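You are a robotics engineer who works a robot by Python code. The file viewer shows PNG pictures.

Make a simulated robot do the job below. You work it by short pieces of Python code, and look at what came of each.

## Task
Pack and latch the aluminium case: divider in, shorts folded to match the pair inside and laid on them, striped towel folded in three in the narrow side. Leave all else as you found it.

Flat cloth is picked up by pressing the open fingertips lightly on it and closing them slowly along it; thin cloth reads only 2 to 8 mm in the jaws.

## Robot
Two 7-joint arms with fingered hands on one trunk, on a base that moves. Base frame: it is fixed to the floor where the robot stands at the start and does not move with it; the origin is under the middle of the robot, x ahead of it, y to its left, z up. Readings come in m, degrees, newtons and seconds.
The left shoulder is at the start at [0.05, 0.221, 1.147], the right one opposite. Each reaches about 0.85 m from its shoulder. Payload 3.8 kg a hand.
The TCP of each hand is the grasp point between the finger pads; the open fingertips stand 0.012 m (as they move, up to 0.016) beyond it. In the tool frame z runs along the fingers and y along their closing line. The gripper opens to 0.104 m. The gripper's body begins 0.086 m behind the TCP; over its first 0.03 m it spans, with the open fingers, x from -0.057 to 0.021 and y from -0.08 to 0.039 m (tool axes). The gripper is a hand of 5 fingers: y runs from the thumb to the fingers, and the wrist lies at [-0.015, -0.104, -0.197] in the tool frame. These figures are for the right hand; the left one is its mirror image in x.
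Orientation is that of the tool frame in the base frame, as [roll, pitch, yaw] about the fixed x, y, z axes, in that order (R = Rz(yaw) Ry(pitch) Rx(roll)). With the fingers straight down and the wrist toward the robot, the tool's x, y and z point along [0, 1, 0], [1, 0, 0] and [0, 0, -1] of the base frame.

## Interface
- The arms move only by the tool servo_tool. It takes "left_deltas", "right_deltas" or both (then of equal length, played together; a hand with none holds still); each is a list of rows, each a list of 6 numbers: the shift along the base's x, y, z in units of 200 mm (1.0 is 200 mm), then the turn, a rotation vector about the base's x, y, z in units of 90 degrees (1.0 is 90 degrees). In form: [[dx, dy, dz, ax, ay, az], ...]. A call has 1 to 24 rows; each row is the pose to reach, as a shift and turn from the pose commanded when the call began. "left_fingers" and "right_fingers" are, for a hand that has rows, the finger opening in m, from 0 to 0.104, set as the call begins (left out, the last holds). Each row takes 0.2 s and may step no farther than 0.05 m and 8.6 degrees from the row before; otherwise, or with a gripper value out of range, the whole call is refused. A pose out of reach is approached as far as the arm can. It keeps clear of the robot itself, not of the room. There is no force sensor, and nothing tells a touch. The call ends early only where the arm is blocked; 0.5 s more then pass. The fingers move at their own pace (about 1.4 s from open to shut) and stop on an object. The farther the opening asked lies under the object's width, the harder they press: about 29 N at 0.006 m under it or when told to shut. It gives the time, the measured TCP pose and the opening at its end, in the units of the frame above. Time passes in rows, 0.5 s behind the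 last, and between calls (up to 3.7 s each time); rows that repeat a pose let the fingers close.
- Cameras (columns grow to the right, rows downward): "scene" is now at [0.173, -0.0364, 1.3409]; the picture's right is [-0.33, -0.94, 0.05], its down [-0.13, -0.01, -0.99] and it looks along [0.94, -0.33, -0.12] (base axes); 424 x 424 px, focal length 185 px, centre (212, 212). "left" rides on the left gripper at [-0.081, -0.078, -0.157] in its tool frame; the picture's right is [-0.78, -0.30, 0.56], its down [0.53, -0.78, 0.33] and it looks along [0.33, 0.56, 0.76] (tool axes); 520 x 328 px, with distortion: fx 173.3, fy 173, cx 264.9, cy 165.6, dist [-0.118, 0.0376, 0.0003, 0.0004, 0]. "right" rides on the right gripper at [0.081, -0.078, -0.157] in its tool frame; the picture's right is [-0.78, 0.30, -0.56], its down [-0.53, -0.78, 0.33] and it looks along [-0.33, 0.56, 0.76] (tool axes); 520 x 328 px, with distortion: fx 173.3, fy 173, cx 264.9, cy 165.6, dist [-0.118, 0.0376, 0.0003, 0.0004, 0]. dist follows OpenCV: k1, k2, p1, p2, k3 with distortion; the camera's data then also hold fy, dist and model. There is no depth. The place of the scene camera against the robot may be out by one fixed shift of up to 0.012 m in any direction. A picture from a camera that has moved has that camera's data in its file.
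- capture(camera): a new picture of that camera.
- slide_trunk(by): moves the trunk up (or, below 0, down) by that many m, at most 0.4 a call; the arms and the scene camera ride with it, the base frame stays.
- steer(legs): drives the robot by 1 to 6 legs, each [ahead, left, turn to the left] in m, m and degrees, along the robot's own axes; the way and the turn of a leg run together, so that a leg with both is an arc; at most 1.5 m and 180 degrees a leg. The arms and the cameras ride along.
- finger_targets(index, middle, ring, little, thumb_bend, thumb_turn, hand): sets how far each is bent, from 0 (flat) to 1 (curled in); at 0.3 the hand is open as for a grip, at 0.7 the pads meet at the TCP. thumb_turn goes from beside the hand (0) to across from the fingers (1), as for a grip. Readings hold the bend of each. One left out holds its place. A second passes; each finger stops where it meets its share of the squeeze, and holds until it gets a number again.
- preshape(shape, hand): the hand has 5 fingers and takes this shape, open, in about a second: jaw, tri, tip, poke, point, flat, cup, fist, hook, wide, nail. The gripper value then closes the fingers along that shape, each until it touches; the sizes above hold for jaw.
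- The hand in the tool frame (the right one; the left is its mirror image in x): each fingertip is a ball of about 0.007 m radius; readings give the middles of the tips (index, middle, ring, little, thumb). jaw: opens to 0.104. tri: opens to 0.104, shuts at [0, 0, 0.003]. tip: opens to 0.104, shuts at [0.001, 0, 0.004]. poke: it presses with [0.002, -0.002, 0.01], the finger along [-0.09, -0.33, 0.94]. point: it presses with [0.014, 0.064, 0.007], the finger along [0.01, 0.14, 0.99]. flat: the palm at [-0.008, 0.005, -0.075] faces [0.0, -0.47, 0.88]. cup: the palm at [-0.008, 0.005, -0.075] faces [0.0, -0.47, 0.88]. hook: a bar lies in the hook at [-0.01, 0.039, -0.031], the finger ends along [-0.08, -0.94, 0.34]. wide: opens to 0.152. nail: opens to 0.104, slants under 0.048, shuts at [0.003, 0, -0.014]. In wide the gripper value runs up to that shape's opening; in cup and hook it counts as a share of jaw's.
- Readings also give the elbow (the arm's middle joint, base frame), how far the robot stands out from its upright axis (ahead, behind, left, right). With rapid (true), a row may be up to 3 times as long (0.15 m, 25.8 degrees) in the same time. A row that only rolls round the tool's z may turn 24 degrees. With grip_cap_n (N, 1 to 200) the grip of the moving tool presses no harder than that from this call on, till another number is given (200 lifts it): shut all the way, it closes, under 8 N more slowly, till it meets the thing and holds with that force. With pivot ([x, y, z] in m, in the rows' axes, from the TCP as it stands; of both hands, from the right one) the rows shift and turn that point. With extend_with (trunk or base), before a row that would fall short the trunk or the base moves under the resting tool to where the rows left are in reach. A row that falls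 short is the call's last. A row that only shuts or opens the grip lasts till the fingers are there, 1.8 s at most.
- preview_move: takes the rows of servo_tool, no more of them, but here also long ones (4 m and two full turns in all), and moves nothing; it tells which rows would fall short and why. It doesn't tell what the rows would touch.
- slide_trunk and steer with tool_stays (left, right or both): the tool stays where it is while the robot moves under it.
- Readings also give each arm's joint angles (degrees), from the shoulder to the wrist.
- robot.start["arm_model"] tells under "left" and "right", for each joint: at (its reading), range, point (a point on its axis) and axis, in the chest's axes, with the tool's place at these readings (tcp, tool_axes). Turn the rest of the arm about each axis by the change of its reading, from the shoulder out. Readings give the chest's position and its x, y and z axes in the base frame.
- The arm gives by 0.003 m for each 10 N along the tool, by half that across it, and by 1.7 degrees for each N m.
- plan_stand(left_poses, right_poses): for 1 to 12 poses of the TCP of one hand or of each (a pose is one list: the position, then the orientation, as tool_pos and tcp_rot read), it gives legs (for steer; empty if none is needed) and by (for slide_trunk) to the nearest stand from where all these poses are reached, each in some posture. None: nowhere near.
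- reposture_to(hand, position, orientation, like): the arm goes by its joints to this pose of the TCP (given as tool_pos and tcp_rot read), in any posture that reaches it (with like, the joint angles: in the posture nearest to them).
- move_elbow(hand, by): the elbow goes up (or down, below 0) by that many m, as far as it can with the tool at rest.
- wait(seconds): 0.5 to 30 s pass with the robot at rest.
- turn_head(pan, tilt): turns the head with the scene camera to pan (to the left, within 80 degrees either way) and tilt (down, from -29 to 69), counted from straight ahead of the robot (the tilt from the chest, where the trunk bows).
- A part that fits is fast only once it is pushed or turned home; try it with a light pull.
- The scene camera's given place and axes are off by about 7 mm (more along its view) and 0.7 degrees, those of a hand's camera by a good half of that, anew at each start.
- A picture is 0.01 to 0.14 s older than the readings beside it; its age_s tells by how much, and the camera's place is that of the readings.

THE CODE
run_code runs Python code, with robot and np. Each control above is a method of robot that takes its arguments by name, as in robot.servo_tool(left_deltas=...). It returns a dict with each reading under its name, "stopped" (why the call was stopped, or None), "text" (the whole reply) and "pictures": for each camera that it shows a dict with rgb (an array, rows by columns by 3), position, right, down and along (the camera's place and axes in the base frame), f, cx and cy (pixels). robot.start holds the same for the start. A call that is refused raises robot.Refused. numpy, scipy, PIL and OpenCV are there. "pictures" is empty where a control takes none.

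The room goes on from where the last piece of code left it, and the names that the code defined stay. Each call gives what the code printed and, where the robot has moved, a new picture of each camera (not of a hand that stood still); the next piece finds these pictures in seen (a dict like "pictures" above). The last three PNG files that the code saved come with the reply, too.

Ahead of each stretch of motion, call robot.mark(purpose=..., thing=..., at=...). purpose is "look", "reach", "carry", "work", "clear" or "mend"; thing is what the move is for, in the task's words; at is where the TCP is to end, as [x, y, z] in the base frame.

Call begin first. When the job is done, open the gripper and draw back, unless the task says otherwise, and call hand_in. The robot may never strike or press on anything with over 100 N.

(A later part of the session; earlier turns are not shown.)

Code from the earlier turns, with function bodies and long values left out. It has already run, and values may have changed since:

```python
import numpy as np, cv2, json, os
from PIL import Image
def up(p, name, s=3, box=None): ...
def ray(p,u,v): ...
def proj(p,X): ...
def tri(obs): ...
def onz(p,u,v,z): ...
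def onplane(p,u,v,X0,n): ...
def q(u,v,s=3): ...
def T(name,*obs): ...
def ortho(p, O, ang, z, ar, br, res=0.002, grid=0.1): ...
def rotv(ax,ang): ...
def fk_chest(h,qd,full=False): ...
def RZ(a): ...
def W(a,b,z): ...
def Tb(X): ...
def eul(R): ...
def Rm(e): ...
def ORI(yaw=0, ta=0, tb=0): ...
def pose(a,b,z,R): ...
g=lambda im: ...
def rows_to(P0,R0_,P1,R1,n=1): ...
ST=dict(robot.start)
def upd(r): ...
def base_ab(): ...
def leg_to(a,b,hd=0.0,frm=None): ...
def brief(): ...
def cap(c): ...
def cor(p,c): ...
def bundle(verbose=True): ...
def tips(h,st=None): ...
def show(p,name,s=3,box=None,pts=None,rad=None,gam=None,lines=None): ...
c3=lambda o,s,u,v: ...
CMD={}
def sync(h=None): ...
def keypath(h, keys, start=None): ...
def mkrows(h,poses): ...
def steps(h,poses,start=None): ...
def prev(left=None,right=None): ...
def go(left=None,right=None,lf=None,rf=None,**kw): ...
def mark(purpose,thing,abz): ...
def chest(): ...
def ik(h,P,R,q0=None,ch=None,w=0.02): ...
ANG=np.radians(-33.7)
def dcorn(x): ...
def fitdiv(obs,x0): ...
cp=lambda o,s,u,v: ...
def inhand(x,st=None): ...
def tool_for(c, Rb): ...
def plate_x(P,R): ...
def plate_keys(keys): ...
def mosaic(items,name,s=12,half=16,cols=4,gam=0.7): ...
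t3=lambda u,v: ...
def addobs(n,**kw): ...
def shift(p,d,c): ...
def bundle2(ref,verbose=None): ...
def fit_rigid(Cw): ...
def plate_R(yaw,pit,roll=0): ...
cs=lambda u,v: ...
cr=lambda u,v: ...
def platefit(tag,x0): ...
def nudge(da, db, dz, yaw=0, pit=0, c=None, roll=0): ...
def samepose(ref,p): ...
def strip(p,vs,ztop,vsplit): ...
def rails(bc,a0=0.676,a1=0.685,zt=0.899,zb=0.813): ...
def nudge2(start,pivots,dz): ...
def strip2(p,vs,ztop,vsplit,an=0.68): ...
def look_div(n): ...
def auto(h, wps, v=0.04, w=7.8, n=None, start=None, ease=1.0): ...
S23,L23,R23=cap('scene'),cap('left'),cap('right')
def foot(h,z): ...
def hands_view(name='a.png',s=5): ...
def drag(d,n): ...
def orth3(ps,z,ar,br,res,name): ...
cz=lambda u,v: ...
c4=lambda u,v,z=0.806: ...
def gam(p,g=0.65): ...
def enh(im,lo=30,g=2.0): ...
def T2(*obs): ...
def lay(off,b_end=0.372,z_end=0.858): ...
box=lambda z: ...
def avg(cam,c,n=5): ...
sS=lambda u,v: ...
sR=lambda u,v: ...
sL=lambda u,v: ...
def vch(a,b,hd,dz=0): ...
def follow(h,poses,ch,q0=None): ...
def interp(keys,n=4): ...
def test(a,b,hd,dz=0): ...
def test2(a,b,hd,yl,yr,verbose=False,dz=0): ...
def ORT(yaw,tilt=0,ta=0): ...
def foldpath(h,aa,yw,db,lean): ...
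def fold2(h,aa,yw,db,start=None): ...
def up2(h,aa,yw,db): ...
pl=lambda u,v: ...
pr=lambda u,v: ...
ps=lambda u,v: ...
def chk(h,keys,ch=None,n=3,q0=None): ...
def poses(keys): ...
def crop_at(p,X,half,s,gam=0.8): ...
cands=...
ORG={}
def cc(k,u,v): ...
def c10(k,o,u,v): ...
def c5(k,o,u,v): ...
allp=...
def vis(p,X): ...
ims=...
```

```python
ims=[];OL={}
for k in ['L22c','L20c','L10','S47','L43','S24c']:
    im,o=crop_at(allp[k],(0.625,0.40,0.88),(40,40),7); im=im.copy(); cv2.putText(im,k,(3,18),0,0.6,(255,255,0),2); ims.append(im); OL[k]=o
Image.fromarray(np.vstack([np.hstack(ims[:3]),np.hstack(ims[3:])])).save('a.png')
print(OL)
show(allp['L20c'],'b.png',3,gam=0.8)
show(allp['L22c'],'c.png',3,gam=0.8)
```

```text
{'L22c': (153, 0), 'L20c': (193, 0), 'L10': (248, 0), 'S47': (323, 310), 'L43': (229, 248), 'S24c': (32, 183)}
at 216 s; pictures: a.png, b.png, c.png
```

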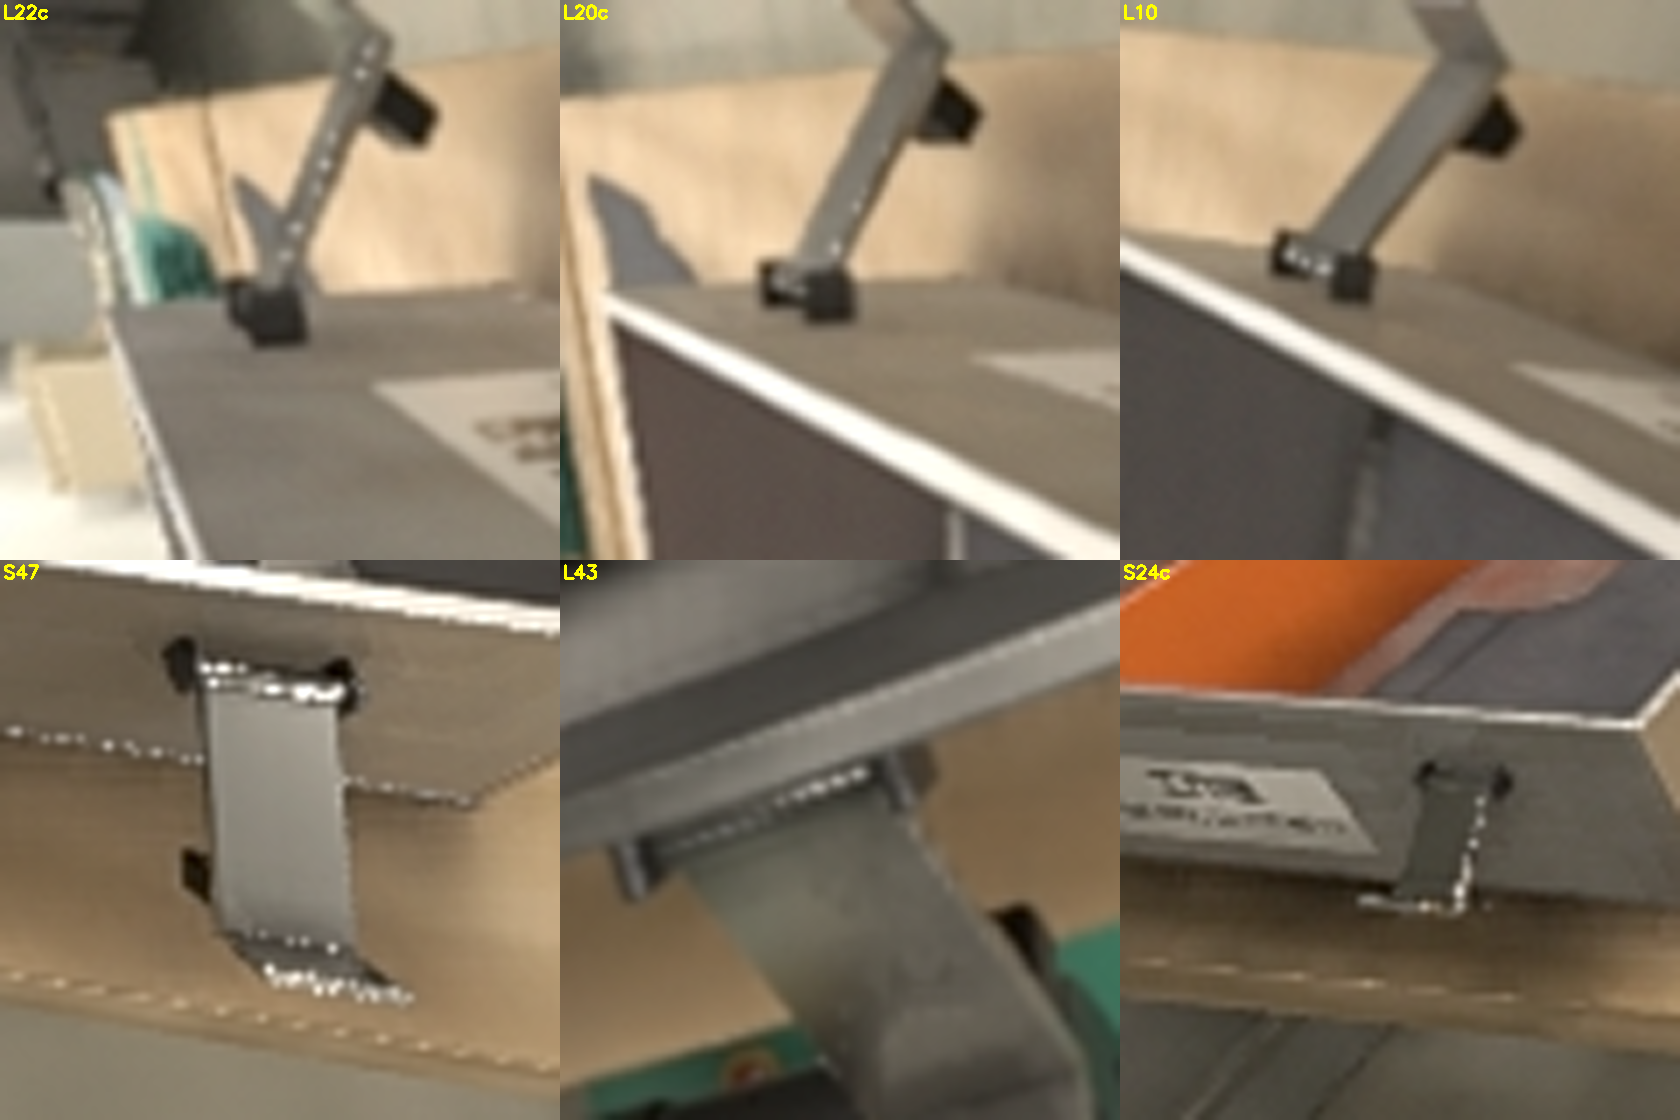

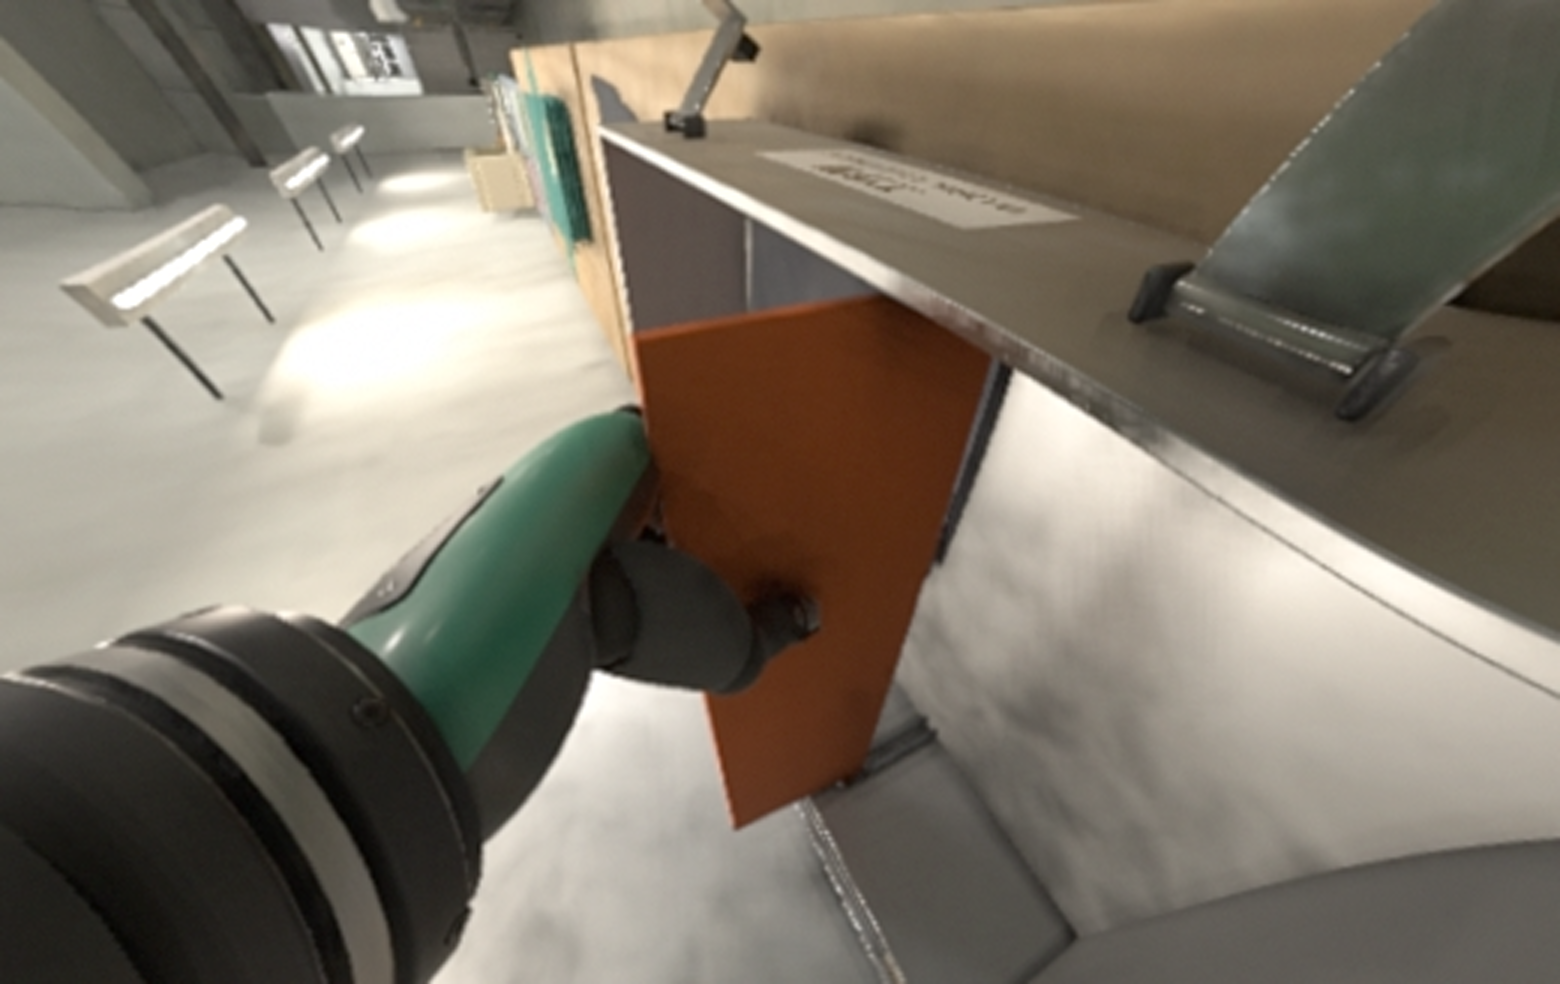

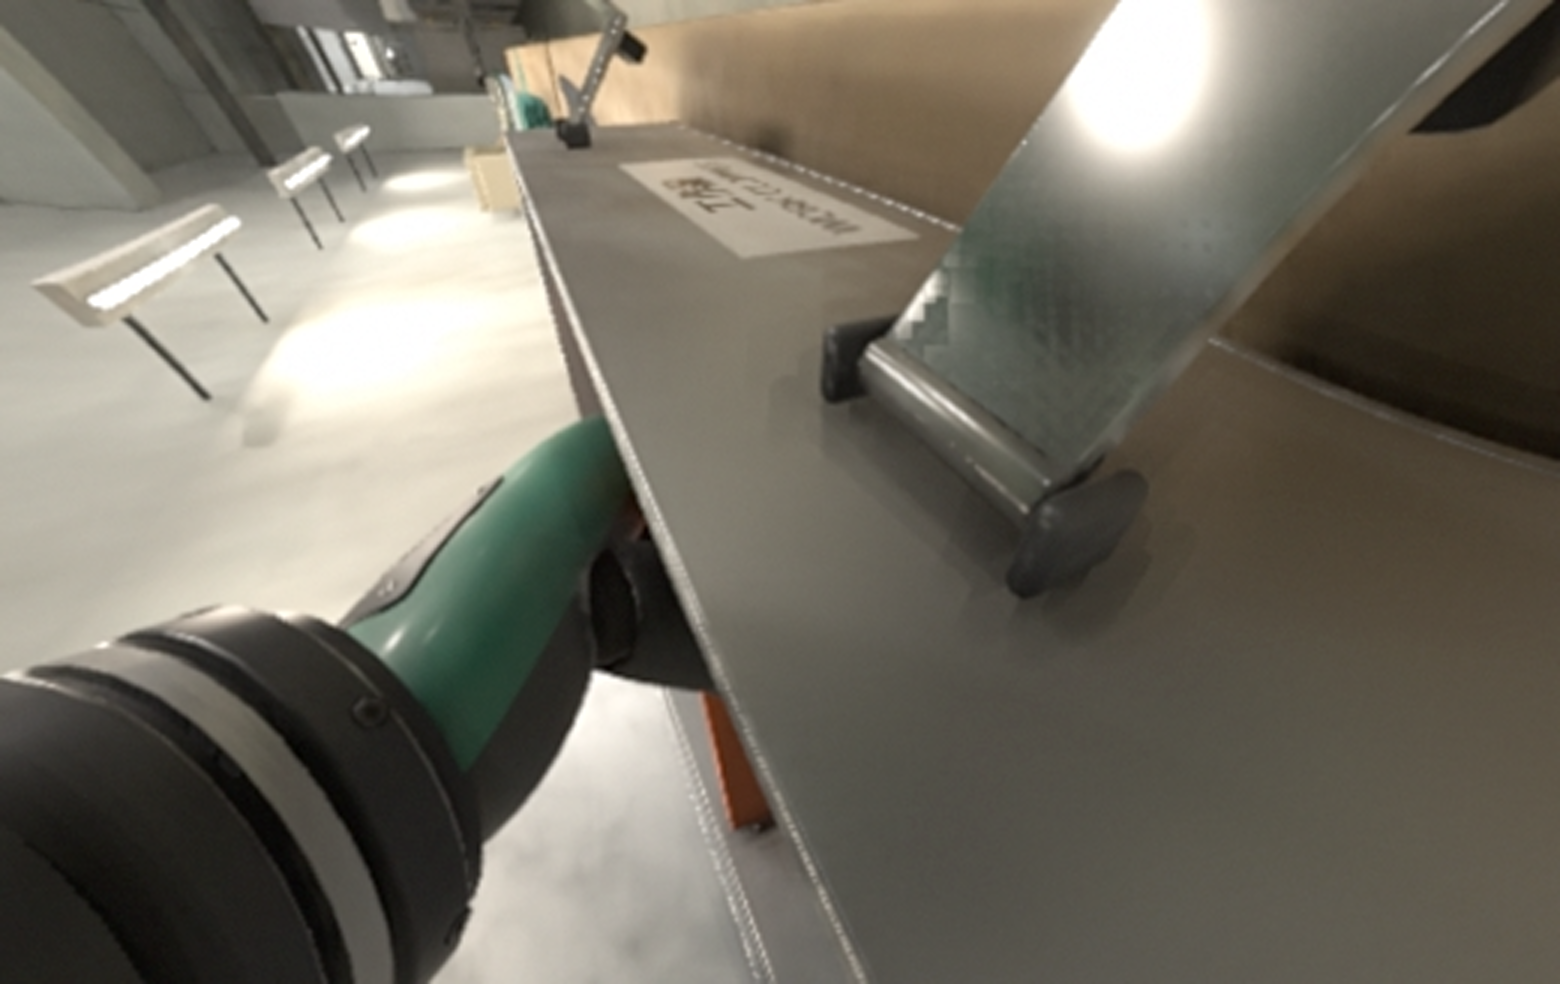

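```python
def c7(k,u,v): return (allp[k],)+cp(OL[k],7,u,v)
print('bend, left side',T2(c7('L20c',935-560,45),c7('L10',1495-1120,62),c7('S47',222,932-560),c7('L22c',380,38)))
print('bend, right side',T2(c7('S47',357,948-560),c7('L43',1075-560,1070-560),c7('S24c',1470-1120,900-560),c7('L10',1452-1120,55)))
print('bracket left',T2(c7('L20c',830-560,296),c7('L10',1351-1120,277),c7('S47',182,662-560),c7('L22c',280,318),c7('L43',635-560,862-560),c7('S24c',1427-1120,775-560)))
print('bracket right',T2(c7('L10',1290-1120,255),c7('S47',340,684-560),c7('L43',905-560,780-560),c7('S24c',1502-1120,782-560)))
def onb(k,u,v,b):
    o_,d=ray(*c7(k,u,v)); o_=Tb(o_); d=Tb(d); return np.round(o_+d*(b-o_[1])/d[1],4)
for nm,uv in [('blk root near',(368,112)),('blk end near',(420,147)),('blk end far',(438,115)),('blk root far',(388,72)),('plate end',(392,42)),('pivot',(280,312))]: print(nm,onb('L22c',*uv,0.414))
print('lip tip',onb('S47',268,978-560,0.417),onb('S47',412,997-560,0.385))
# left latch
pL=allp['L22c'];p20=allp['L20c']
print('left brackets',T2((pL,)+q(850,358),(p20,)+q(1160,290)),T2((pL,)+q(1078,532),(p20,)+q(1378,383)))
```

```text
bend, left side (array([0.612, 0.411, 0.861]), array([0.0009, 0.0019, 0.0018, 0.0013]))
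bend, right side (array([0.613, 0.377, 0.858]), array([0.001 , 0.0036, 0.005 , 0.0018]))
bracket left (array([0.661, 0.413, 0.892]), array([0.001 , 0.0017, 0.0017, 0.0009, 0.0038, 0.0017]))
bracket right (array([0.661, 0.375, 0.892]), array([0.0023, 0.0021, 0.004 , 0.0021]))
blk root near [0.624  0.414  0.8651]
blk end near [0.6302 0.414  0.8547]
blk end far [0.6244 0.414  0.8499]
blk root far [0.6172 0.414  0.8596]
plate end [0.6122 0.414  0.8579]
pivot [0.6604 0.414  0.8912]
lip tip [0.5971 0.417  0.8826] [0.5984 0.385  0.8809]
left brackets (array([0.663, 0.696, 0.895]), array([0.0003, 0.0003])) (array([0.666, 0.732, 0.889]), array([0.0002, 0.0002]))
at 216 s; pictures: none, as the robot has not moved
```

```python
HG=np.array([1.052,0.924])
def lidp(al,u=0.396,n=0.010,b=0.565):
    a_=np.radians(al); p=HG+u*np.array([-np.cos(a_),np.sin(a_)])+n*np.array([np.sin(a_),np.cos(a_)]); return [p[0],b,p[1]]
def TH(th,yaw=0): return ORT(yaw,th-90)
print(lidp(103.4),lidp(0))
def rep(h,o,every=1):
    for i,(q_,e,pts) in enumerate(o):
        if i%every==every-1: print(h[0],np.round(q_).astype(int).tolist(),round(e,1),'elb',np.round(pts[3],2),'wr',np.round(pts[5],2),'d',round(np.linalg.norm(pts[5]-pts[1]),2))
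for dz,th0 in [(0,74),(0.1,84)]:
    print('--- dz',dz)
    ch=vch(0.35,0.658,32,dz)
    th=lambda al:np.interp(al,[0,60,103.4],[20,55,th0])
    keys=[(Tb(CMD['right'][0])+[0,0,dz],CMD['right'][1]),([0.96,0.70,1.05+dz],TH(85)),([1.0,0.6,1.30],TH(75)),(lidp(103.4,0.44,0.0),TH(th0))]+[(lidp(al),TH(th(al))) for al in(103.4,90,75,60)]
    o=follow('right',interp(keys,3),ch); rep('right',o,3)
    q_=o[-1][0]
    for t in (0.25,0.5,0.75,1):
        ch=vch(0.35+(0.17-0.35)*t,0.658+(0.60-0.658)*t,32*(1-t),dz)
        o=follow('right',[keys[-1]],ch,q_); q_=o[-1][0]; rep('right',o)
    keys=[(lidp(al),TH(th(al))) for al in(60,45,30,15,0)]+[([0.58,0.47,0.92],TH(12)),([0.64,0.394,0.895],TH(10)),([0.66,0.394,0.99],TH(10))]
    o=follow('right',interp(keys,3),ch,q_); rep('right',o,3)
```

```text
[np.float64(1.1534999285657803), 0.565, np.float64(1.3069017687359796)] [np.float64(0.656), 0.565, np.float64(0.934)]
--- dz 0
r [103, 64, -80, 114, -124, 95, -103] 0.0 elb [0.77 0.37 1.16] wr [0.84 0.68 1.24] d 0.39
r [126, 61, -70, 93, -121, 105, -133] 0.0 elb [0.76 0.37 1.23] wr [0.85 0.59 1.46] d 0.47
r [133, 36, -73, 31, -128, 83, -163] 0.0 elb [0.76 0.48 1.3 ] wr [1.   0.55 1.51] d 0.61
r [126, 47, -73, 50, -127, 84, -155] 0.0 elb [0.77 0.43 1.26] wr [1.   0.55 1.47] d 0.59
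r [127, 63, -71, 84, -126, 94, -141] 0.0 elb [0.76 0.36 1.23] wr [0.89 0.55 1.46] d 0.5
r [128, 74, -68, 113, -124, 102, -129] 0.0 elb [0.73 0.31 1.21] wr [0.77 0.55 1.43] d 0.39
r [130, 83, -65, 138, -120, 109, -117] 0.0 elb [0.7  0.28 1.19] wr [0.66 0.55 1.37] d 0.28
r [124, 70, -71, 127, -128, 99, -116] 0.0 elb [0.65 0.27 1.21] wr [0.66 0.55 1.37] d 0.33
r [121, 56, -75, 114, -133, 90, -116] 0.0 elb [0.6  0.26 1.22] wr [0.66 0.55 1.37] d 0.39
r [119, 39, -77, 97, -136, 81, -118] 0.0 elb [0.54 0.28 1.24] wr [0.66 0.55 1.37] d 0.46
r [118, 21, -78, 76, -136, 71, -122] 0.0 elb [0.49 0.3  1.24] wr [0.66 0.55 1.37] d 0.53
r [112, 34, -82, 109, -152, 80, -103] 0.0 elb [0.47 0.24 1.21] wr [0.57 0.55 1.28] d 0.41
r [127, 35, -112, 129, -164, 87, -72] 0.0 elb [0.45 0.24 1.26] wr [0.49 0.55 1.17] d 0.32
r [139, 5, -142, 133, -164, 104, -32] 0.0 elb [0.46 0.37 1.32] wr [0.45 0.55 1.04] d 0.3
r [121, -6, -147, 123, -164, 115, -25] 31.9 elb [0.5  0.43 1.23] wr [0.44 0.57 0.94] d 0.35
r [127, 8, -147, 142, -164, 115, -28] 107.5 elb [0.49 0.36 1.26] wr [0.39 0.51 0.99] d 0.26
r [118, 16, -147, 128, -164, 115, -29] 133.3 elb [0.5  0.31 1.22] wr [0.45 0.51 0.96] d 0.33
r [133, 19, -147, 137, -164, 115, -32] 108.2 elb [0.47 0.3  1.28] wr [0.45 0.5  1.02] d 0.29
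--- dz 0.1
r [103, 64, -80, 114, -124, 95, -103] 0.0 elb [0.77 0.37 1.26] wr [0.84 0.68 1.34] d 0.39
r [116, 73, -72, 109, -122, 97, -124] 0.0 elb [0.74 0.33 1.29] wr [0.85 0.59 1.46] d 0.41
r [123, 45, -74, 44, -122, 87, -157] 0.0 elb [0.78 0.45 1.35] wr [1.03 0.55 1.54] d 0.6
r [118, 52, -74, 55, -121, 85, -152] 0.0 elb [0.78 0.42 1.32] wr [1.03 0.55 1.49] d 0.58
r [117, 70, -72, 94, -123, 91, -135] 0.0 elb [0.75 0.34 1.29] wr [0.91 0.55 1.48] d 0.47
r [117, 85, -70, 125, -125, 95, -121] 0.0 elb [0.7  0.28 1.27] wr [0.78 0.55 1.44] d 0.34
r [143, 90, -94, 144, -124, 103, -110] 30.1 elb [0.68 0.26 1.26] wr [0.69 0.56 1.41] d 0.25
r [136, 80, -100, 140, -136, 91, -103] 0.0 elb [0.62 0.23 1.29] wr [0.66 0.55 1.37] d 0.27
r [130, 62, -100, 125, -138, 81, -100] 0.0 elb [0.57 0.24 1.33] wr [0.66 0.55 1.37] d 0.34
r [125, 44, -100, 108, -139, 72, -100] 0.0 elb [0.53 0.25 1.34] wr [0.66 0.55 1.37] d 0.41
r [121, 26, -98, 87, -138, 63, -103] 0.0 elb [0.48 0.28 1.35] wr [0.66 0.55 1.37] d 0.49
r [117, 35, -103, 115, -159, 76, -84] 0.0 elb [0.47 0.24 1.32] wr [0.57 0.55 1.28] d 0.39
r [137, 14, -138, 127, -164, 89, -42] 0.0 elb [0.46 0.33 1.41] wr [0.49 0.55 1.17] d 0.33
r [122, -4, -147, 123, -164, 111, -26] 12.7 elb [0.5  0.42 1.34] wr [0.45 0.57 1.05] d 0.35
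r [103, -8, -147, 107, -164, 115, -28] 59.4 elb [0.51 0.44 1.25] wr [0.44 0.6  0.97] d 0.42
r [107, 5, -147, 125, -164, 115, -27] 132.6 elb [0.52 0.37 1.27] wr [0.41 0.54 1.  ] d 0.34
r [98, 11, -147, 108, -164, 115, -24] 148.9 elb [0.51 0.34 1.22] wr [0.47 0.53 0.95] d 0.41
r [115, 15, -147, 123, -164, 115, -28] 130.6 elb [0.5  0.32 1.31] wr [0.47 0.51 1.04] d 0.35
at 216 s; pictures: none, as the robot has not moved
```

```python
def torel(p,R,st):
    # pose given at stand st -> same pose relative to robot at the present stand
    a0,b0,h0=base_ab(); Rz=RZ(np.radians(h0-st[2]))
    return list(np.array([a0,b0,0])+Rz@(np.array(p)-[st[0],st[1],0])), Rz@R
def fromrel(p,R,st,cur=None):
    a0,b0,h0=cur or base_ab(); Rz=RZ(np.radians(st[2]-h0))
    return list(np.array([st[0],st[1],0])+Rz@(np.array(p)-[a0,b0,0])), Rz@R
BL=0.54
for dz,th0,st1,st2,alh in [(0,74,(0.41,0.42,-15),(0.15,0.42,0),62),(0.1,82,(0.41,0.42,-15),(0.13,0.42,0),64)]:
    print('--- dz',dz)
    ch=vch(*st1,dz)
    th=lambda al:np.interp(al,[0,60,103.4],[20,55,th0])
    p0,R0_=fromrel(Tb(CMD['left'][0])+[0,0,dz],CMD['left'][1],st1); print(np.round(p0,3))
    keys=[(p0,R0_),(np.array(p0)+[0,0,0.1],R0_),([0.95,0.54,1.28],TH(70)),(lidp(103.4,0.43,0.0,BL),TH(th0))]+[(lidp(al,b=BL),TH(th(al))) for al in(103.4,90,75,alh)]
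    o=follow('left',interp(keys,3),ch); rep('left',o,3)
    q_=o[-1][0]
    for t in (0.25,0.5,0.75,1):
        ch=vch(*(np.array(st1)*(1-t)+np.array(st2)*t),dz)
        o=follow('left',[keys[-1]],ch,q_); q_=o[-1][0]; rep('left',o)
    keys=[(lidp(al,b=BL),TH(th(al))) for al in(alh,45,30,15,0)]+[([0.58,0.63,0.92],TH(12)),([0.64,0.714,0.895],TH(10)),([0.66,0.714,0.99],TH(10)),([0.58,0.55,0.95],TH(10,-10)),([0.64,0.394,0.895],TH(10,-20)),([0.66,0.394,0.99],TH(10,-20))]
    o=follow('left',interp(keys,3),ch,q_); rep('left',o,3)
print(robot.start['left_joint angles'],robot.start['right_joint angles'])
```

```text
--- dz 0
[0.742 0.176 0.91 ]
l [111, 9, -88, 107, 73, -78, 70] 0.0 elb [0.8  0.56 1.21] wr [0.69 0.25 1.22] d 0.42
l [132, 60, -76, 112, 70, -99, 59] 0.0 elb [0.71 0.82 1.25] wr [0.78 0.55 1.43] d 0.4
l [131, 27, -80, 41, 66, -81, 25] 0.0 elb [0.76 0.67 1.3 ] wr [1.   0.55 1.5 ] d 0.6
l [128, 33, -81, 53, 66, -80, 31] 0.0 elb [0.77 0.7  1.28] wr [1.   0.55 1.47] d 0.58
l [131, 49, -79, 86, 64, -88, 46] 0.0 elb [0.74 0.77 1.26] wr [0.89 0.55 1.46] d 0.5
l [134, 61, -76, 114, 64, -96, 58] 0.0 elb [0.71 0.82 1.25] wr [0.77 0.55 1.43] d 0.39
l [136, 68, -73, 135, 66, -101, 69] 0.0 elb [0.68 0.85 1.23] wr [0.68 0.55 1.38] d 0.29
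l [131, 62, -78, 124, 58, -91, 66] 0.0 elb [0.62 0.84 1.24] wr [0.68 0.55 1.38] d 0.34
l [126, 54, -81, 110, 54, -81, 62] 0.0 elb [0.56 0.83 1.24] wr [0.68 0.55 1.38] d 0.4
l [123, 42, -83, 93, 52, -72, 58] 0.0 elb [0.5  0.8  1.25] wr [0.68 0.55 1.38] d 0.47
l [121, 28, -83, 71, 52, -62, 50] 0.0 elb [0.45 0.76 1.25] wr [0.68 0.55 1.38] d 0.54
l [115, 47, -86, 111, 31, -69, 74] 0.0 elb [0.41 0.84 1.21] wr [0.57 0.55 1.28] d 0.4
l [105, 56, -92, 133, 6, -77, 90] 0.0 elb [0.39 0.87 1.17] wr [0.49 0.55 1.17] d 0.31
l [91, 56, -106, 137, -28, -86, 102] 0.0 elb [0.39 0.87 1.11] wr [0.45 0.56 1.04] d 0.28
l [78, 48, -117, 124, -54, -95, 115] 0.0 elb [0.4  0.84 1.06] wr [0.43 0.56 0.9 ] d 0.35
l [74, 64, -130, 127, -77, -101, 124] 0.0 elb [0.33 0.9  1.07] wr [0.37 0.65 0.86] d 0.33
l [77, 68, -129, 111, -76, -94, 142] 0.0 elb [0.32 0.91 1.08] wr [0.43 0.73 0.83] d 0.4
l [88, 81, -124, 125, -73, -79, 137] 0.0 elb [0.27 0.93 1.12] wr [0.45 0.73 0.92] d 0.34
l [75, 58, -126, 130, -79, -95, 120] 0.0 elb [0.36 0.88 1.06] wr [0.37 0.6  0.88] d 0.32
l [70, 28, -118, 103, -71, -89, 124] 0.0 elb [0.43 0.76 1.  ] wr [0.45 0.48 0.83] d 0.43
l [79, 34, -112, 116, -62, -83, 117] 0.0 elb [0.44 0.78 1.05] wr [0.47 0.48 0.92] d 0.38
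--- dz 0.1
[0.742 0.176 1.01 ]
l [111, 9, -88, 107, 73, -78, 70] 0.0 elb [0.8  0.56 1.31] wr [0.69 0.25 1.32] d 0.42
l [125, 70, -82, 127, 63, -91, 67] 0.0 elb [0.7  0.85 1.31] wr [0.78 0.55 1.43] d 0.33
l [124, 35, -83, 55, 70, -82, 32] 0.0 elb [0.78 0.7  1.36] wr [1.02 0.55 1.52] d 0.58
l [121, 39, -84, 62, 69, -80, 36] 0.0 elb [0.78 0.72 1.34] wr [1.02 0.55 1.49] d 0.56
l [123, 56, -82, 96, 64, -85, 52] 0.0 elb [0.74 0.8  1.33] wr [0.91 0.55 1.48] d 0.46
l [125, 69, -80, 126, 59, -91, 66] 0.0 elb [0.7  0.85 1.31] wr [0.78 0.55 1.44] d 0.33
l [131, 75, -83, 144, 58, -95, 76] 7.4 elb [0.67 0.86 1.3 ] wr [0.7  0.55 1.4 ] d 0.25
l [125, 68, -88, 132, 49, -84, 74] 0.0 elb [0.6  0.86 1.31] wr [0.69 0.55 1.39] d 0.31
l [121, 57, -90, 116, 46, -74, 70] 0.0 elb [0.55 0.84 1.32] wr [0.69 0.55 1.39] d 0.38
l [118, 44, -91, 96, 45, -64, 66] 0.0 elb [0.49 0.81 1.32] wr [0.69 0.55 1.39] d 0.46
l [115, 28, -91, 71, 48, -54, 57] 0.0 elb [0.44 0.76 1.32] wr [0.69 0.55 1.39] d 0.54
l [107, 48, -94, 112, 17, -65, 85] 0.0 elb [0.4  0.84 1.28] wr [0.57 0.55 1.28] d 0.4
l [95, 53, -101, 127, -12, -75, 100] 0.0 elb [0.38 0.86 1.23] wr [0.49 0.56 1.17] d 0.33
l [82, 50, -113, 123, -41, -86, 113] 0.0 elb [0.38 0.85 1.18] wr [0.45 0.56 1.04] d 0.35
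l [69, 39, -119, 103, -58, -96, 126] 0.0 elb [0.39 0.81 1.11] wr [0.43 0.56 0.9 ] d 0.43
l [64, 50, -128, 105, -74, -107, 134] 0.0 elb [0.34 0.85 1.11] wr [0.37 0.65 0.86] d 0.43
l [64, 51, -126, 87, -71, -101, 152] 0.0 elb [0.34 0.86 1.12] wr [0.43 0.73 0.83] d 0.49
l [77, 64, -126, 105, -72, -91, 145] 0.0 elb [0.32 0.89 1.17] wr [0.45 0.73 0.92] d 0.43
l [67, 45, -127, 108, -78, -102, 130] 0.0 elb [0.36 0.83 1.11] wr [0.37 0.6  0.88] d 0.41
l [61, 18, -121, 78, -73, -92, 138] 0.0 elb [0.4  0.71 1.06] wr [0.45 0.48 0.83] d 0.52
l [72, 26, -117, 96, -68, -87, 129] 0.0 elb [0.42 0.75 1.11] wr [0.47 0.48 0.92] d 0.46
[110.5, 42.9, -51.8, 110.7, 79.4, -115.2, 59.5] [119.4, 59.8, -52.4, 107.9, -90.3, 115.2, -134.5]
at 216 s; pictures: none, as the robot has not moved
```

```python
st1=(0.385,0.44,-25)
pl=auto('left',[([0.755,0.736,0.97],None),([0.74,0.82,1.08],ORT(12,-5)),([0.71,0.97,1.17],ORT(35,-14))],v=0.045)
pr=auto('right',[([0.962,0.731,0.97],None),([0.93,0.715,1.03],ORT(5,0)),([0.88,0.68,1.05],ORT(12,0))],n=len(pl))
print(len(pl))
rr=prev(pl,pr)
chk('left',[(Tb(p),R_) for p,R_ in pl[2::3]]+[(Tb(pl[-1][0]),pl[-1][1])])
chk('right',[(Tb(p),R_) for p,R_ in pr[2::3]]+[(Tb(pr[-1][0]),pr[-1][1])])
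for st in [st1,(0.14,0.42,0)]:
    print(np.round(fromrel(Tb(pl[-1][0]),pl[-1][1],st)[0],3),np.round(fromrel(Tb(pr[-1][0]),pr[-1][1],st)[0],3))
print(leg_to(*st1)); print({k:v for k,v in ST.items() if 'out' in k or 'head' in k})
```

```text
10
left steps (np.float64(0.0423), np.float64(6.15))
right steps (np.float64(0.0219), np.float64(2.36))
every row is in reach
l [112, 12, -89, 111, 71, -77, 73] 0.0 elb [0.5  1.05 1.21] wr [0.66 0.76 1.21]
l [119, 27, -84, 120, 72, -85, 78] 0.0 elb [0.44 1.1  1.25] wr [0.61 0.82 1.28]
l [125, 40, -82, 121, 71, -93, 79] 0.0 elb [0.37 1.13 1.26] wr [0.58 0.89 1.33]
l [126, 42, -82, 121, 71, -94, 79] 0.0 elb [0.36 1.13 1.26] wr [0.58 0.9  1.34]
r [96, 58, -85, 109, -127, 88, -98] 0.0 elb [0.79 0.4  1.14] wr [0.86 0.72 1.16]
r [101, 62, -81, 115, -120, 93, -103] 0.0 elb [0.78 0.38 1.16] wr [0.83 0.7  1.22]
r [104, 71, -77, 127, -114, 94, -108] 0.0 elb [0.75 0.34 1.16] wr [0.79 0.65 1.25]
r [104, 73, -77, 129, -112, 93, -108] 0.0 elb [0.75 0.33 1.16] wr [0.78 0.64 1.25]
[0.843 0.309 1.17 ] [0.692 0.008 1.05 ]
[0.61  0.494 1.17 ] [0.601 0.158 1.05 ]
[0.02206051651458229, -0.22870181424947017, -57.0]
{'robot x, y, heading': [0.6565, 0.3527, -1.7], 'stands out': [0.617, 0.371, 0.324, 0.522], 'head pan, tilt': [7.9, 31.9], "left joints allow a turn about the tool's z of": [130.0, -90.0], "right joints allow a turn about the tool's z of": [290.0, -60.0]}
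at 216 s; pictures: scene
```

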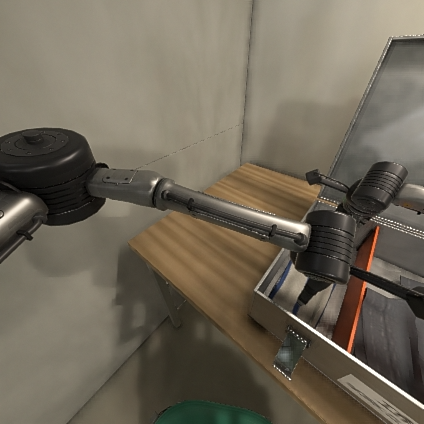

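```python
mark('clear','striped towel',[0.71,0.97,1.17])
r=go(pl,pr)
mark('reach','lid of the aluminium case',[0.843,0.309,1.17])
r=upd(robot.steer(legs=[leg_to(*st1)])); sync(); print(r['text'][:300]); brief()
S53=avg('scene','S',3); L53=avg('left','L',3); R53=avg('right','R',3)
show(S53,'a.png',3,gam=0.8,lines=box(0.923) if isinstance(box(0.923)[0][0],(list,np.ndarray)) else [box(0.923)])
```

```text
left err mm [-1.3 -2.2 -0.3] deg [-0.3  0.   0.2] open 0.056
right err mm [ 0.9  0.  -1.8] deg [-0.1 -0.  -0.2] open 0.0549
time_s: 221.3
left_tool_pos: [0.8696, -0.2085, 1.17]
left_tcp_rot: [166.1, 0.1, 34.6]
left_opening: 0.056
left_shape: jaw
left_bend: [0.48, 0.48, 0.48, 0.49, 0.49, 1.0]
left_fingertips: [[-0.0057, 0.0347, 0.0035], [0.011, 0.0351, 0.0041], [0.0285, 0.0368, -0.0001], [0.042, 0.0375, -0.0118], [0.0001,
t 221.3 stopped None base [  0.388   0.438 -25.1  ] chest [0.3968 0.4368 1.1504] trunk [-0.224, 0.232]
left [0.8392 0.309  1.17  ] y [ 0.902 -0.359  0.24 ] z [ 0.223 -0.09  -0.971] open 0.056 q [126.2, 41.6, -82.4, 121.1, 71.0, -94.6, 80.0] elb [0.78 0.69 1.26]
right [0.6917 0.0083 1.0492] y [ 0.705 -0.71  -0.   ] z [-0.  0. -1.] open 0.0549 q [103.8, 73.6, -76.8, 129.1, -112.7, 93.2, -107.9] elb [ 0.32 -0.07  1.17]
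at 221 s; pictures: scene, right, left, a.png
```

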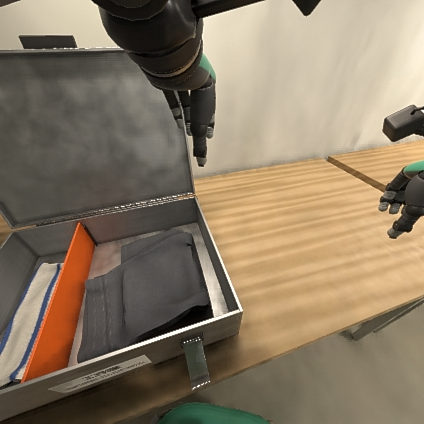

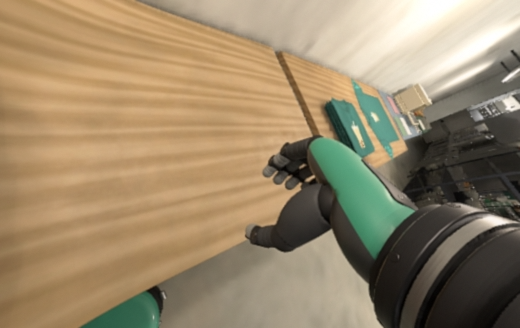

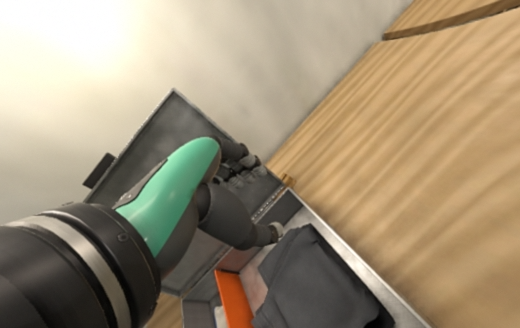

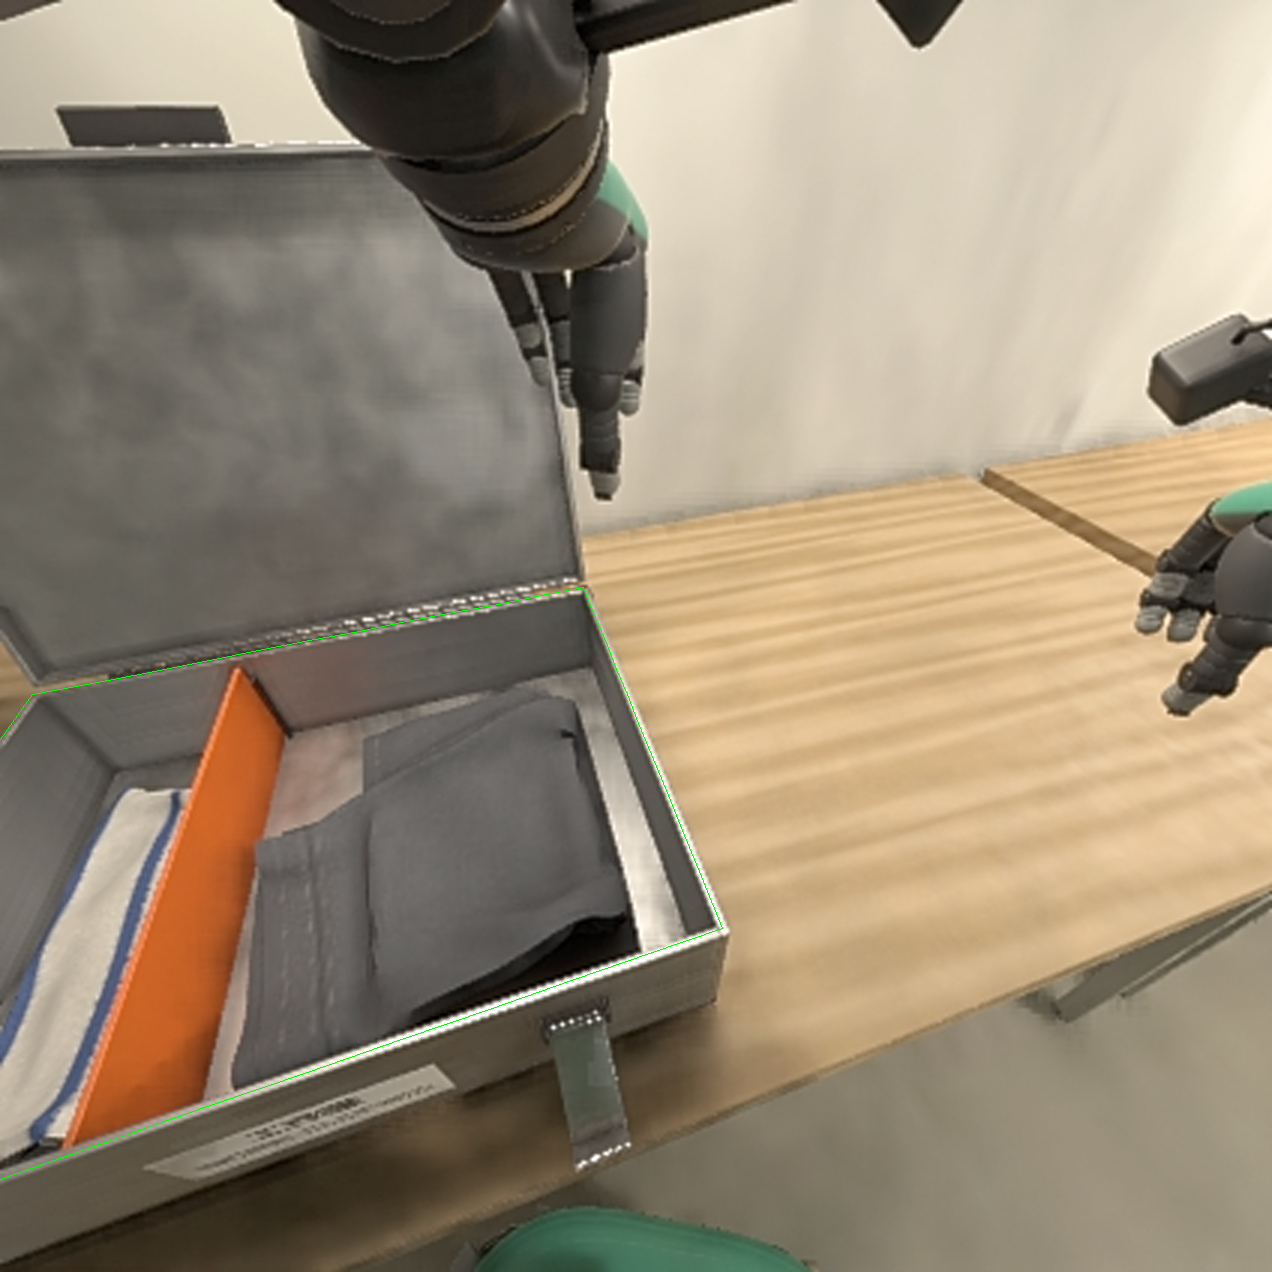

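```python
o1=ortho(S23,(0,0),ANG,0.825,(0.65,1.08),(0.27,0.84),0.0008,0.1)
o2=ortho(S53,(0,0),ANG,0.835,(0.65,1.08),(0.27,0.84),0.0008,0.1)
Image.fromarray(np.hstack([enh(o1,20,1.8),enh(o2,20,1.8)])).save('a.png')
def lidlines(al):
    f=lambda u,n,b:W(*lidp(al,u,n,b))
    Ls=[[f(0.006,n,0.294),f(0.383,n,0.294),f(0.383,n,0.813),f(0.006,n,0.813)] for n in(0,0.02)]
    Ls+=[[f(0.383,n,0.503),f(0.406,n,0.503),f(0.406,n,0.603),f(0.383,n,0.603)] for n in(0.007,)]
    return Ls
a=show(S53,None,8,(0,20,100,70),lines=lidlines(103.4),gam=0.8); b=show(L53,None,8,(70,80,190,205),lines=lidlines(103.4),gam=0.8)
im=np.zeros((1000,1760,3),np.uint8); im[:400,:800]=a; im[:,800:]=b; Image.fromarray(im).save('b.png')
```

```text
at 221 s; pictures: a.png, b.png
```

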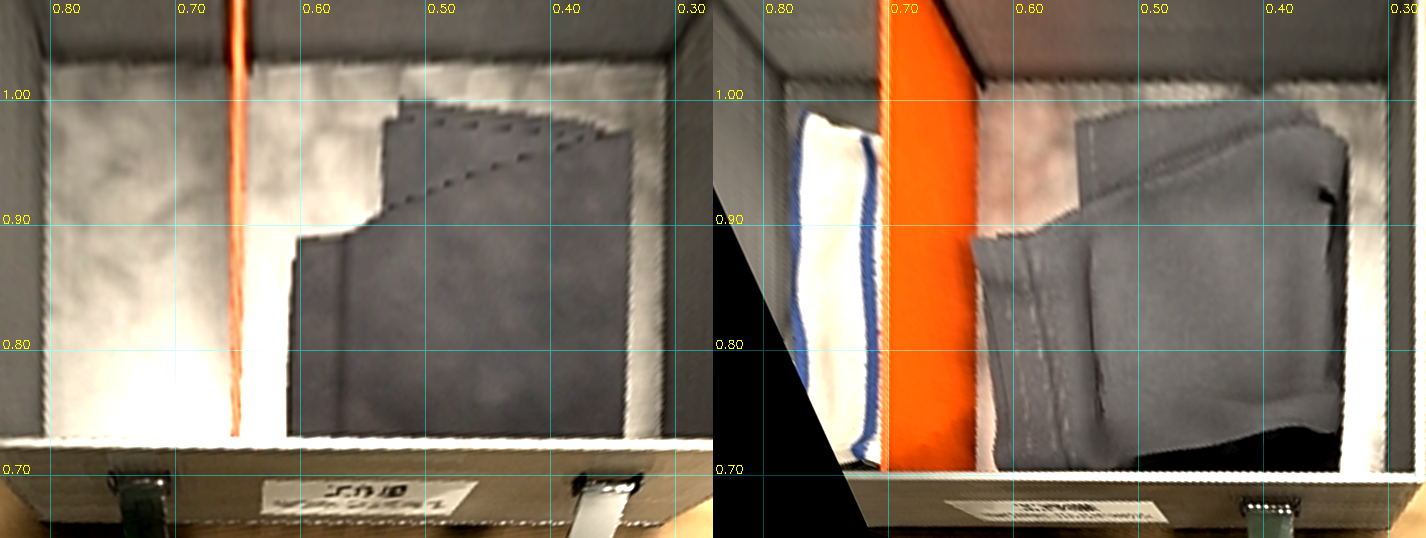

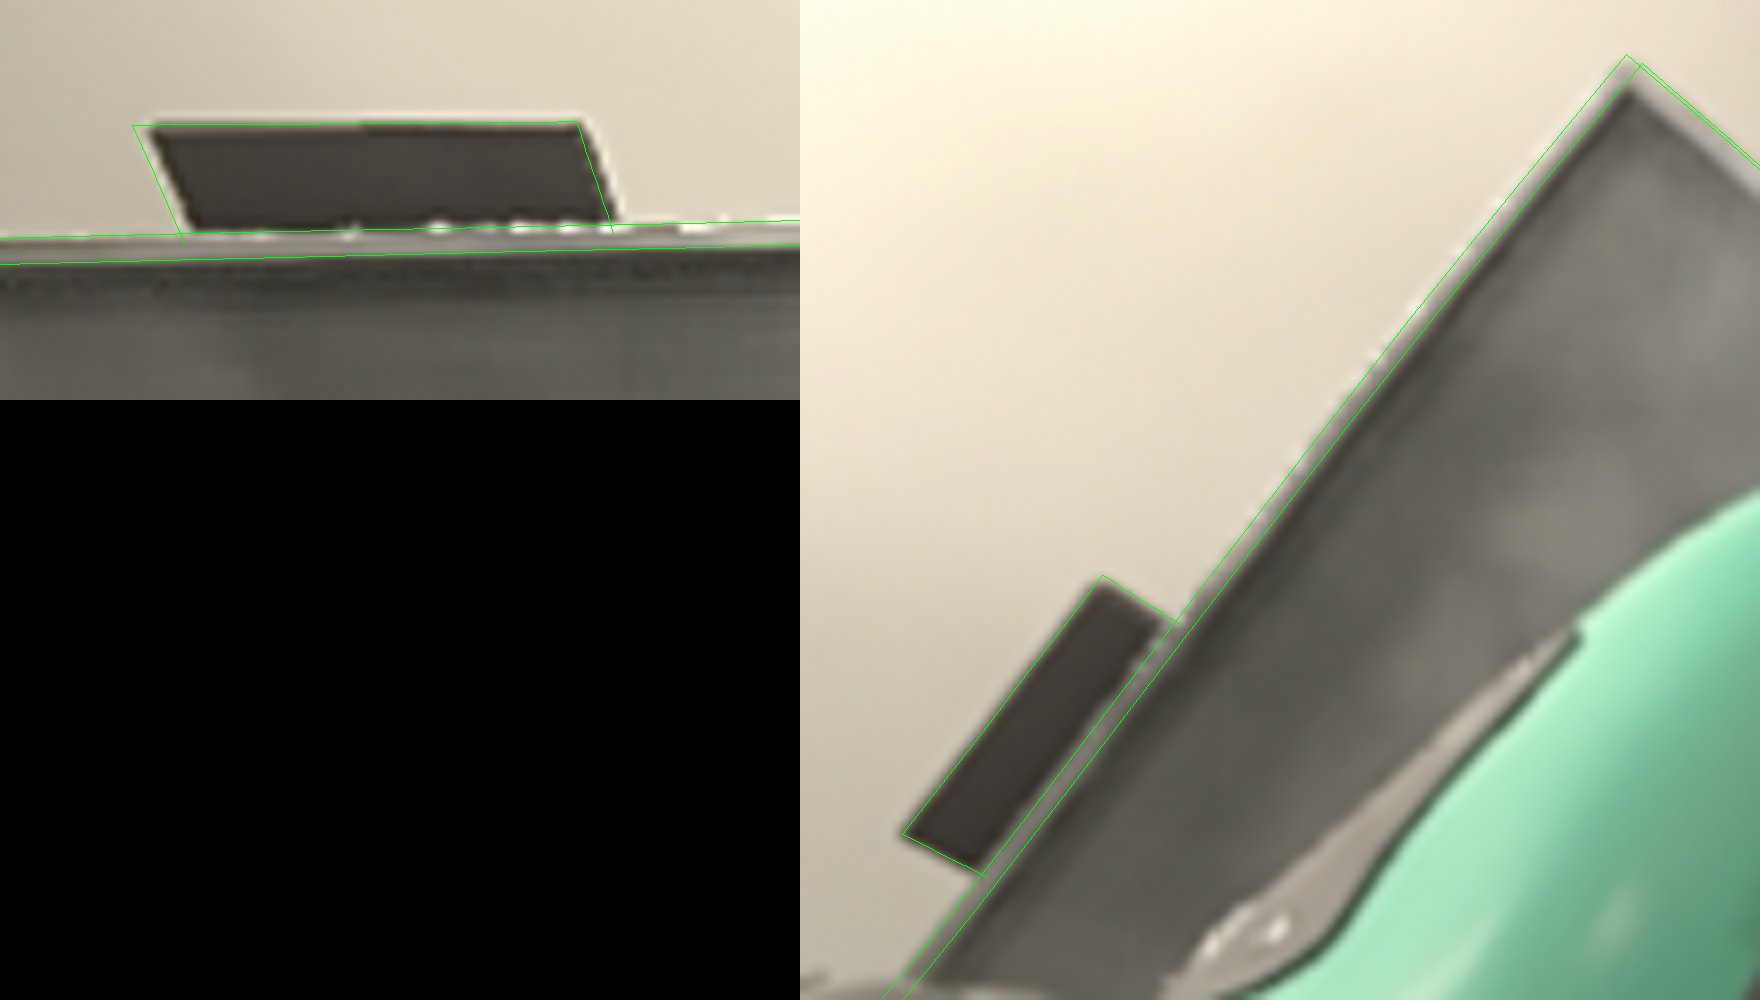

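```python
th0=74
pl=auto('left',[([0.96,0.46,1.295],TH(74,-9)),([1.06,0.528,1.341],TH(th0,-1)),([1.148,0.54,1.336],TH(th0))],v=0.045)
print(len(pl)); rr=prev(pl)
chk('left',[(Tb(p),R_) for p,R_ in pl[2::3]]+[(Tb(pl[-1][0]),pl[-1][1])])
if 'every row is in reach' in rr['text']:
    mark('reach','lid of the aluminium case',[1.148,0.54,1.336])
    r=go(pl); brief()
    S54=avg('scene','S',3); L54=avg('left','L',3)
    print(np.round(Tb(tips('left')),3))
    show(L54,'a.png',4,(120,80,420,328),lines=lidlines(103.4),pts=tips('left'),rad=0.007,gam=0.8)
    show(S54,'b.png',8,(0,0,150,90),lines=lidlines(103.4),pts=tips('left'),rad=0.007,gam=0.8)
```

```text
12
left steps (np.float64(0.0411), np.float64(2.87))
every row is in reach
l [131, 51, -79, 117, 74, -98, 70] 0.0 elb [0.77 0.74 1.26] wr [0.74 0.44 1.39]
l [134, 55, -79, 103, 72, -99, 55] 0.0 elb [0.76 0.76 1.26] wr [0.81 0.5  1.45]
l [137, 51, -82, 79, 66, -96, 41] 0.0 elb [0.76 0.74 1.28] wr [0.89 0.54 1.5 ]
l [133, 39, -84, 49, 64, -84, 28] 0.0 elb [0.77 0.68 1.29] wr [0.99 0.55 1.5 ]
l [133, 39, -84, 49, 64, -84, 28] 0.0 elb [0.77 0.68 1.29] wr [0.99 0.55 1.5 ]
left err mm [-0.8 -0.2 -0.7] deg [0.2 0.  0.1] open 0.056
t 224.9 stopped None base [  0.388   0.438 -25.1  ] chest [0.3964 0.4343 1.1515] trunk [-0.224, 0.232]
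left [1.1472 0.5398 1.3353] y [0.961 0.001 0.276] z [ 0.276  0.004 -0.961] open 0.056 q [133.2, 39.9, -83.6, 49.9, 63.5, -84.0, 28.4] elb [0.77 0.69 1.29]
right [0.6916 0.0076 1.0489] y [ 0.705 -0.71  -0.002] z [-0.001  0.001 -1.   ] open 0.0549 q [103.9, 73.6, -76.7, 129.1, -112.7, 93.3, -107.9] elb [ 0.32 -0.07  1.17]
[[1.181 0.534 1.341]
 [1.182 0.551 1.341]
 [1.182 0.568 1.346]
 [1.18  0.582 1.357]
 [1.114 0.54  1.323]]
at 225 s; pictures: scene, left, a.png, b.png
```

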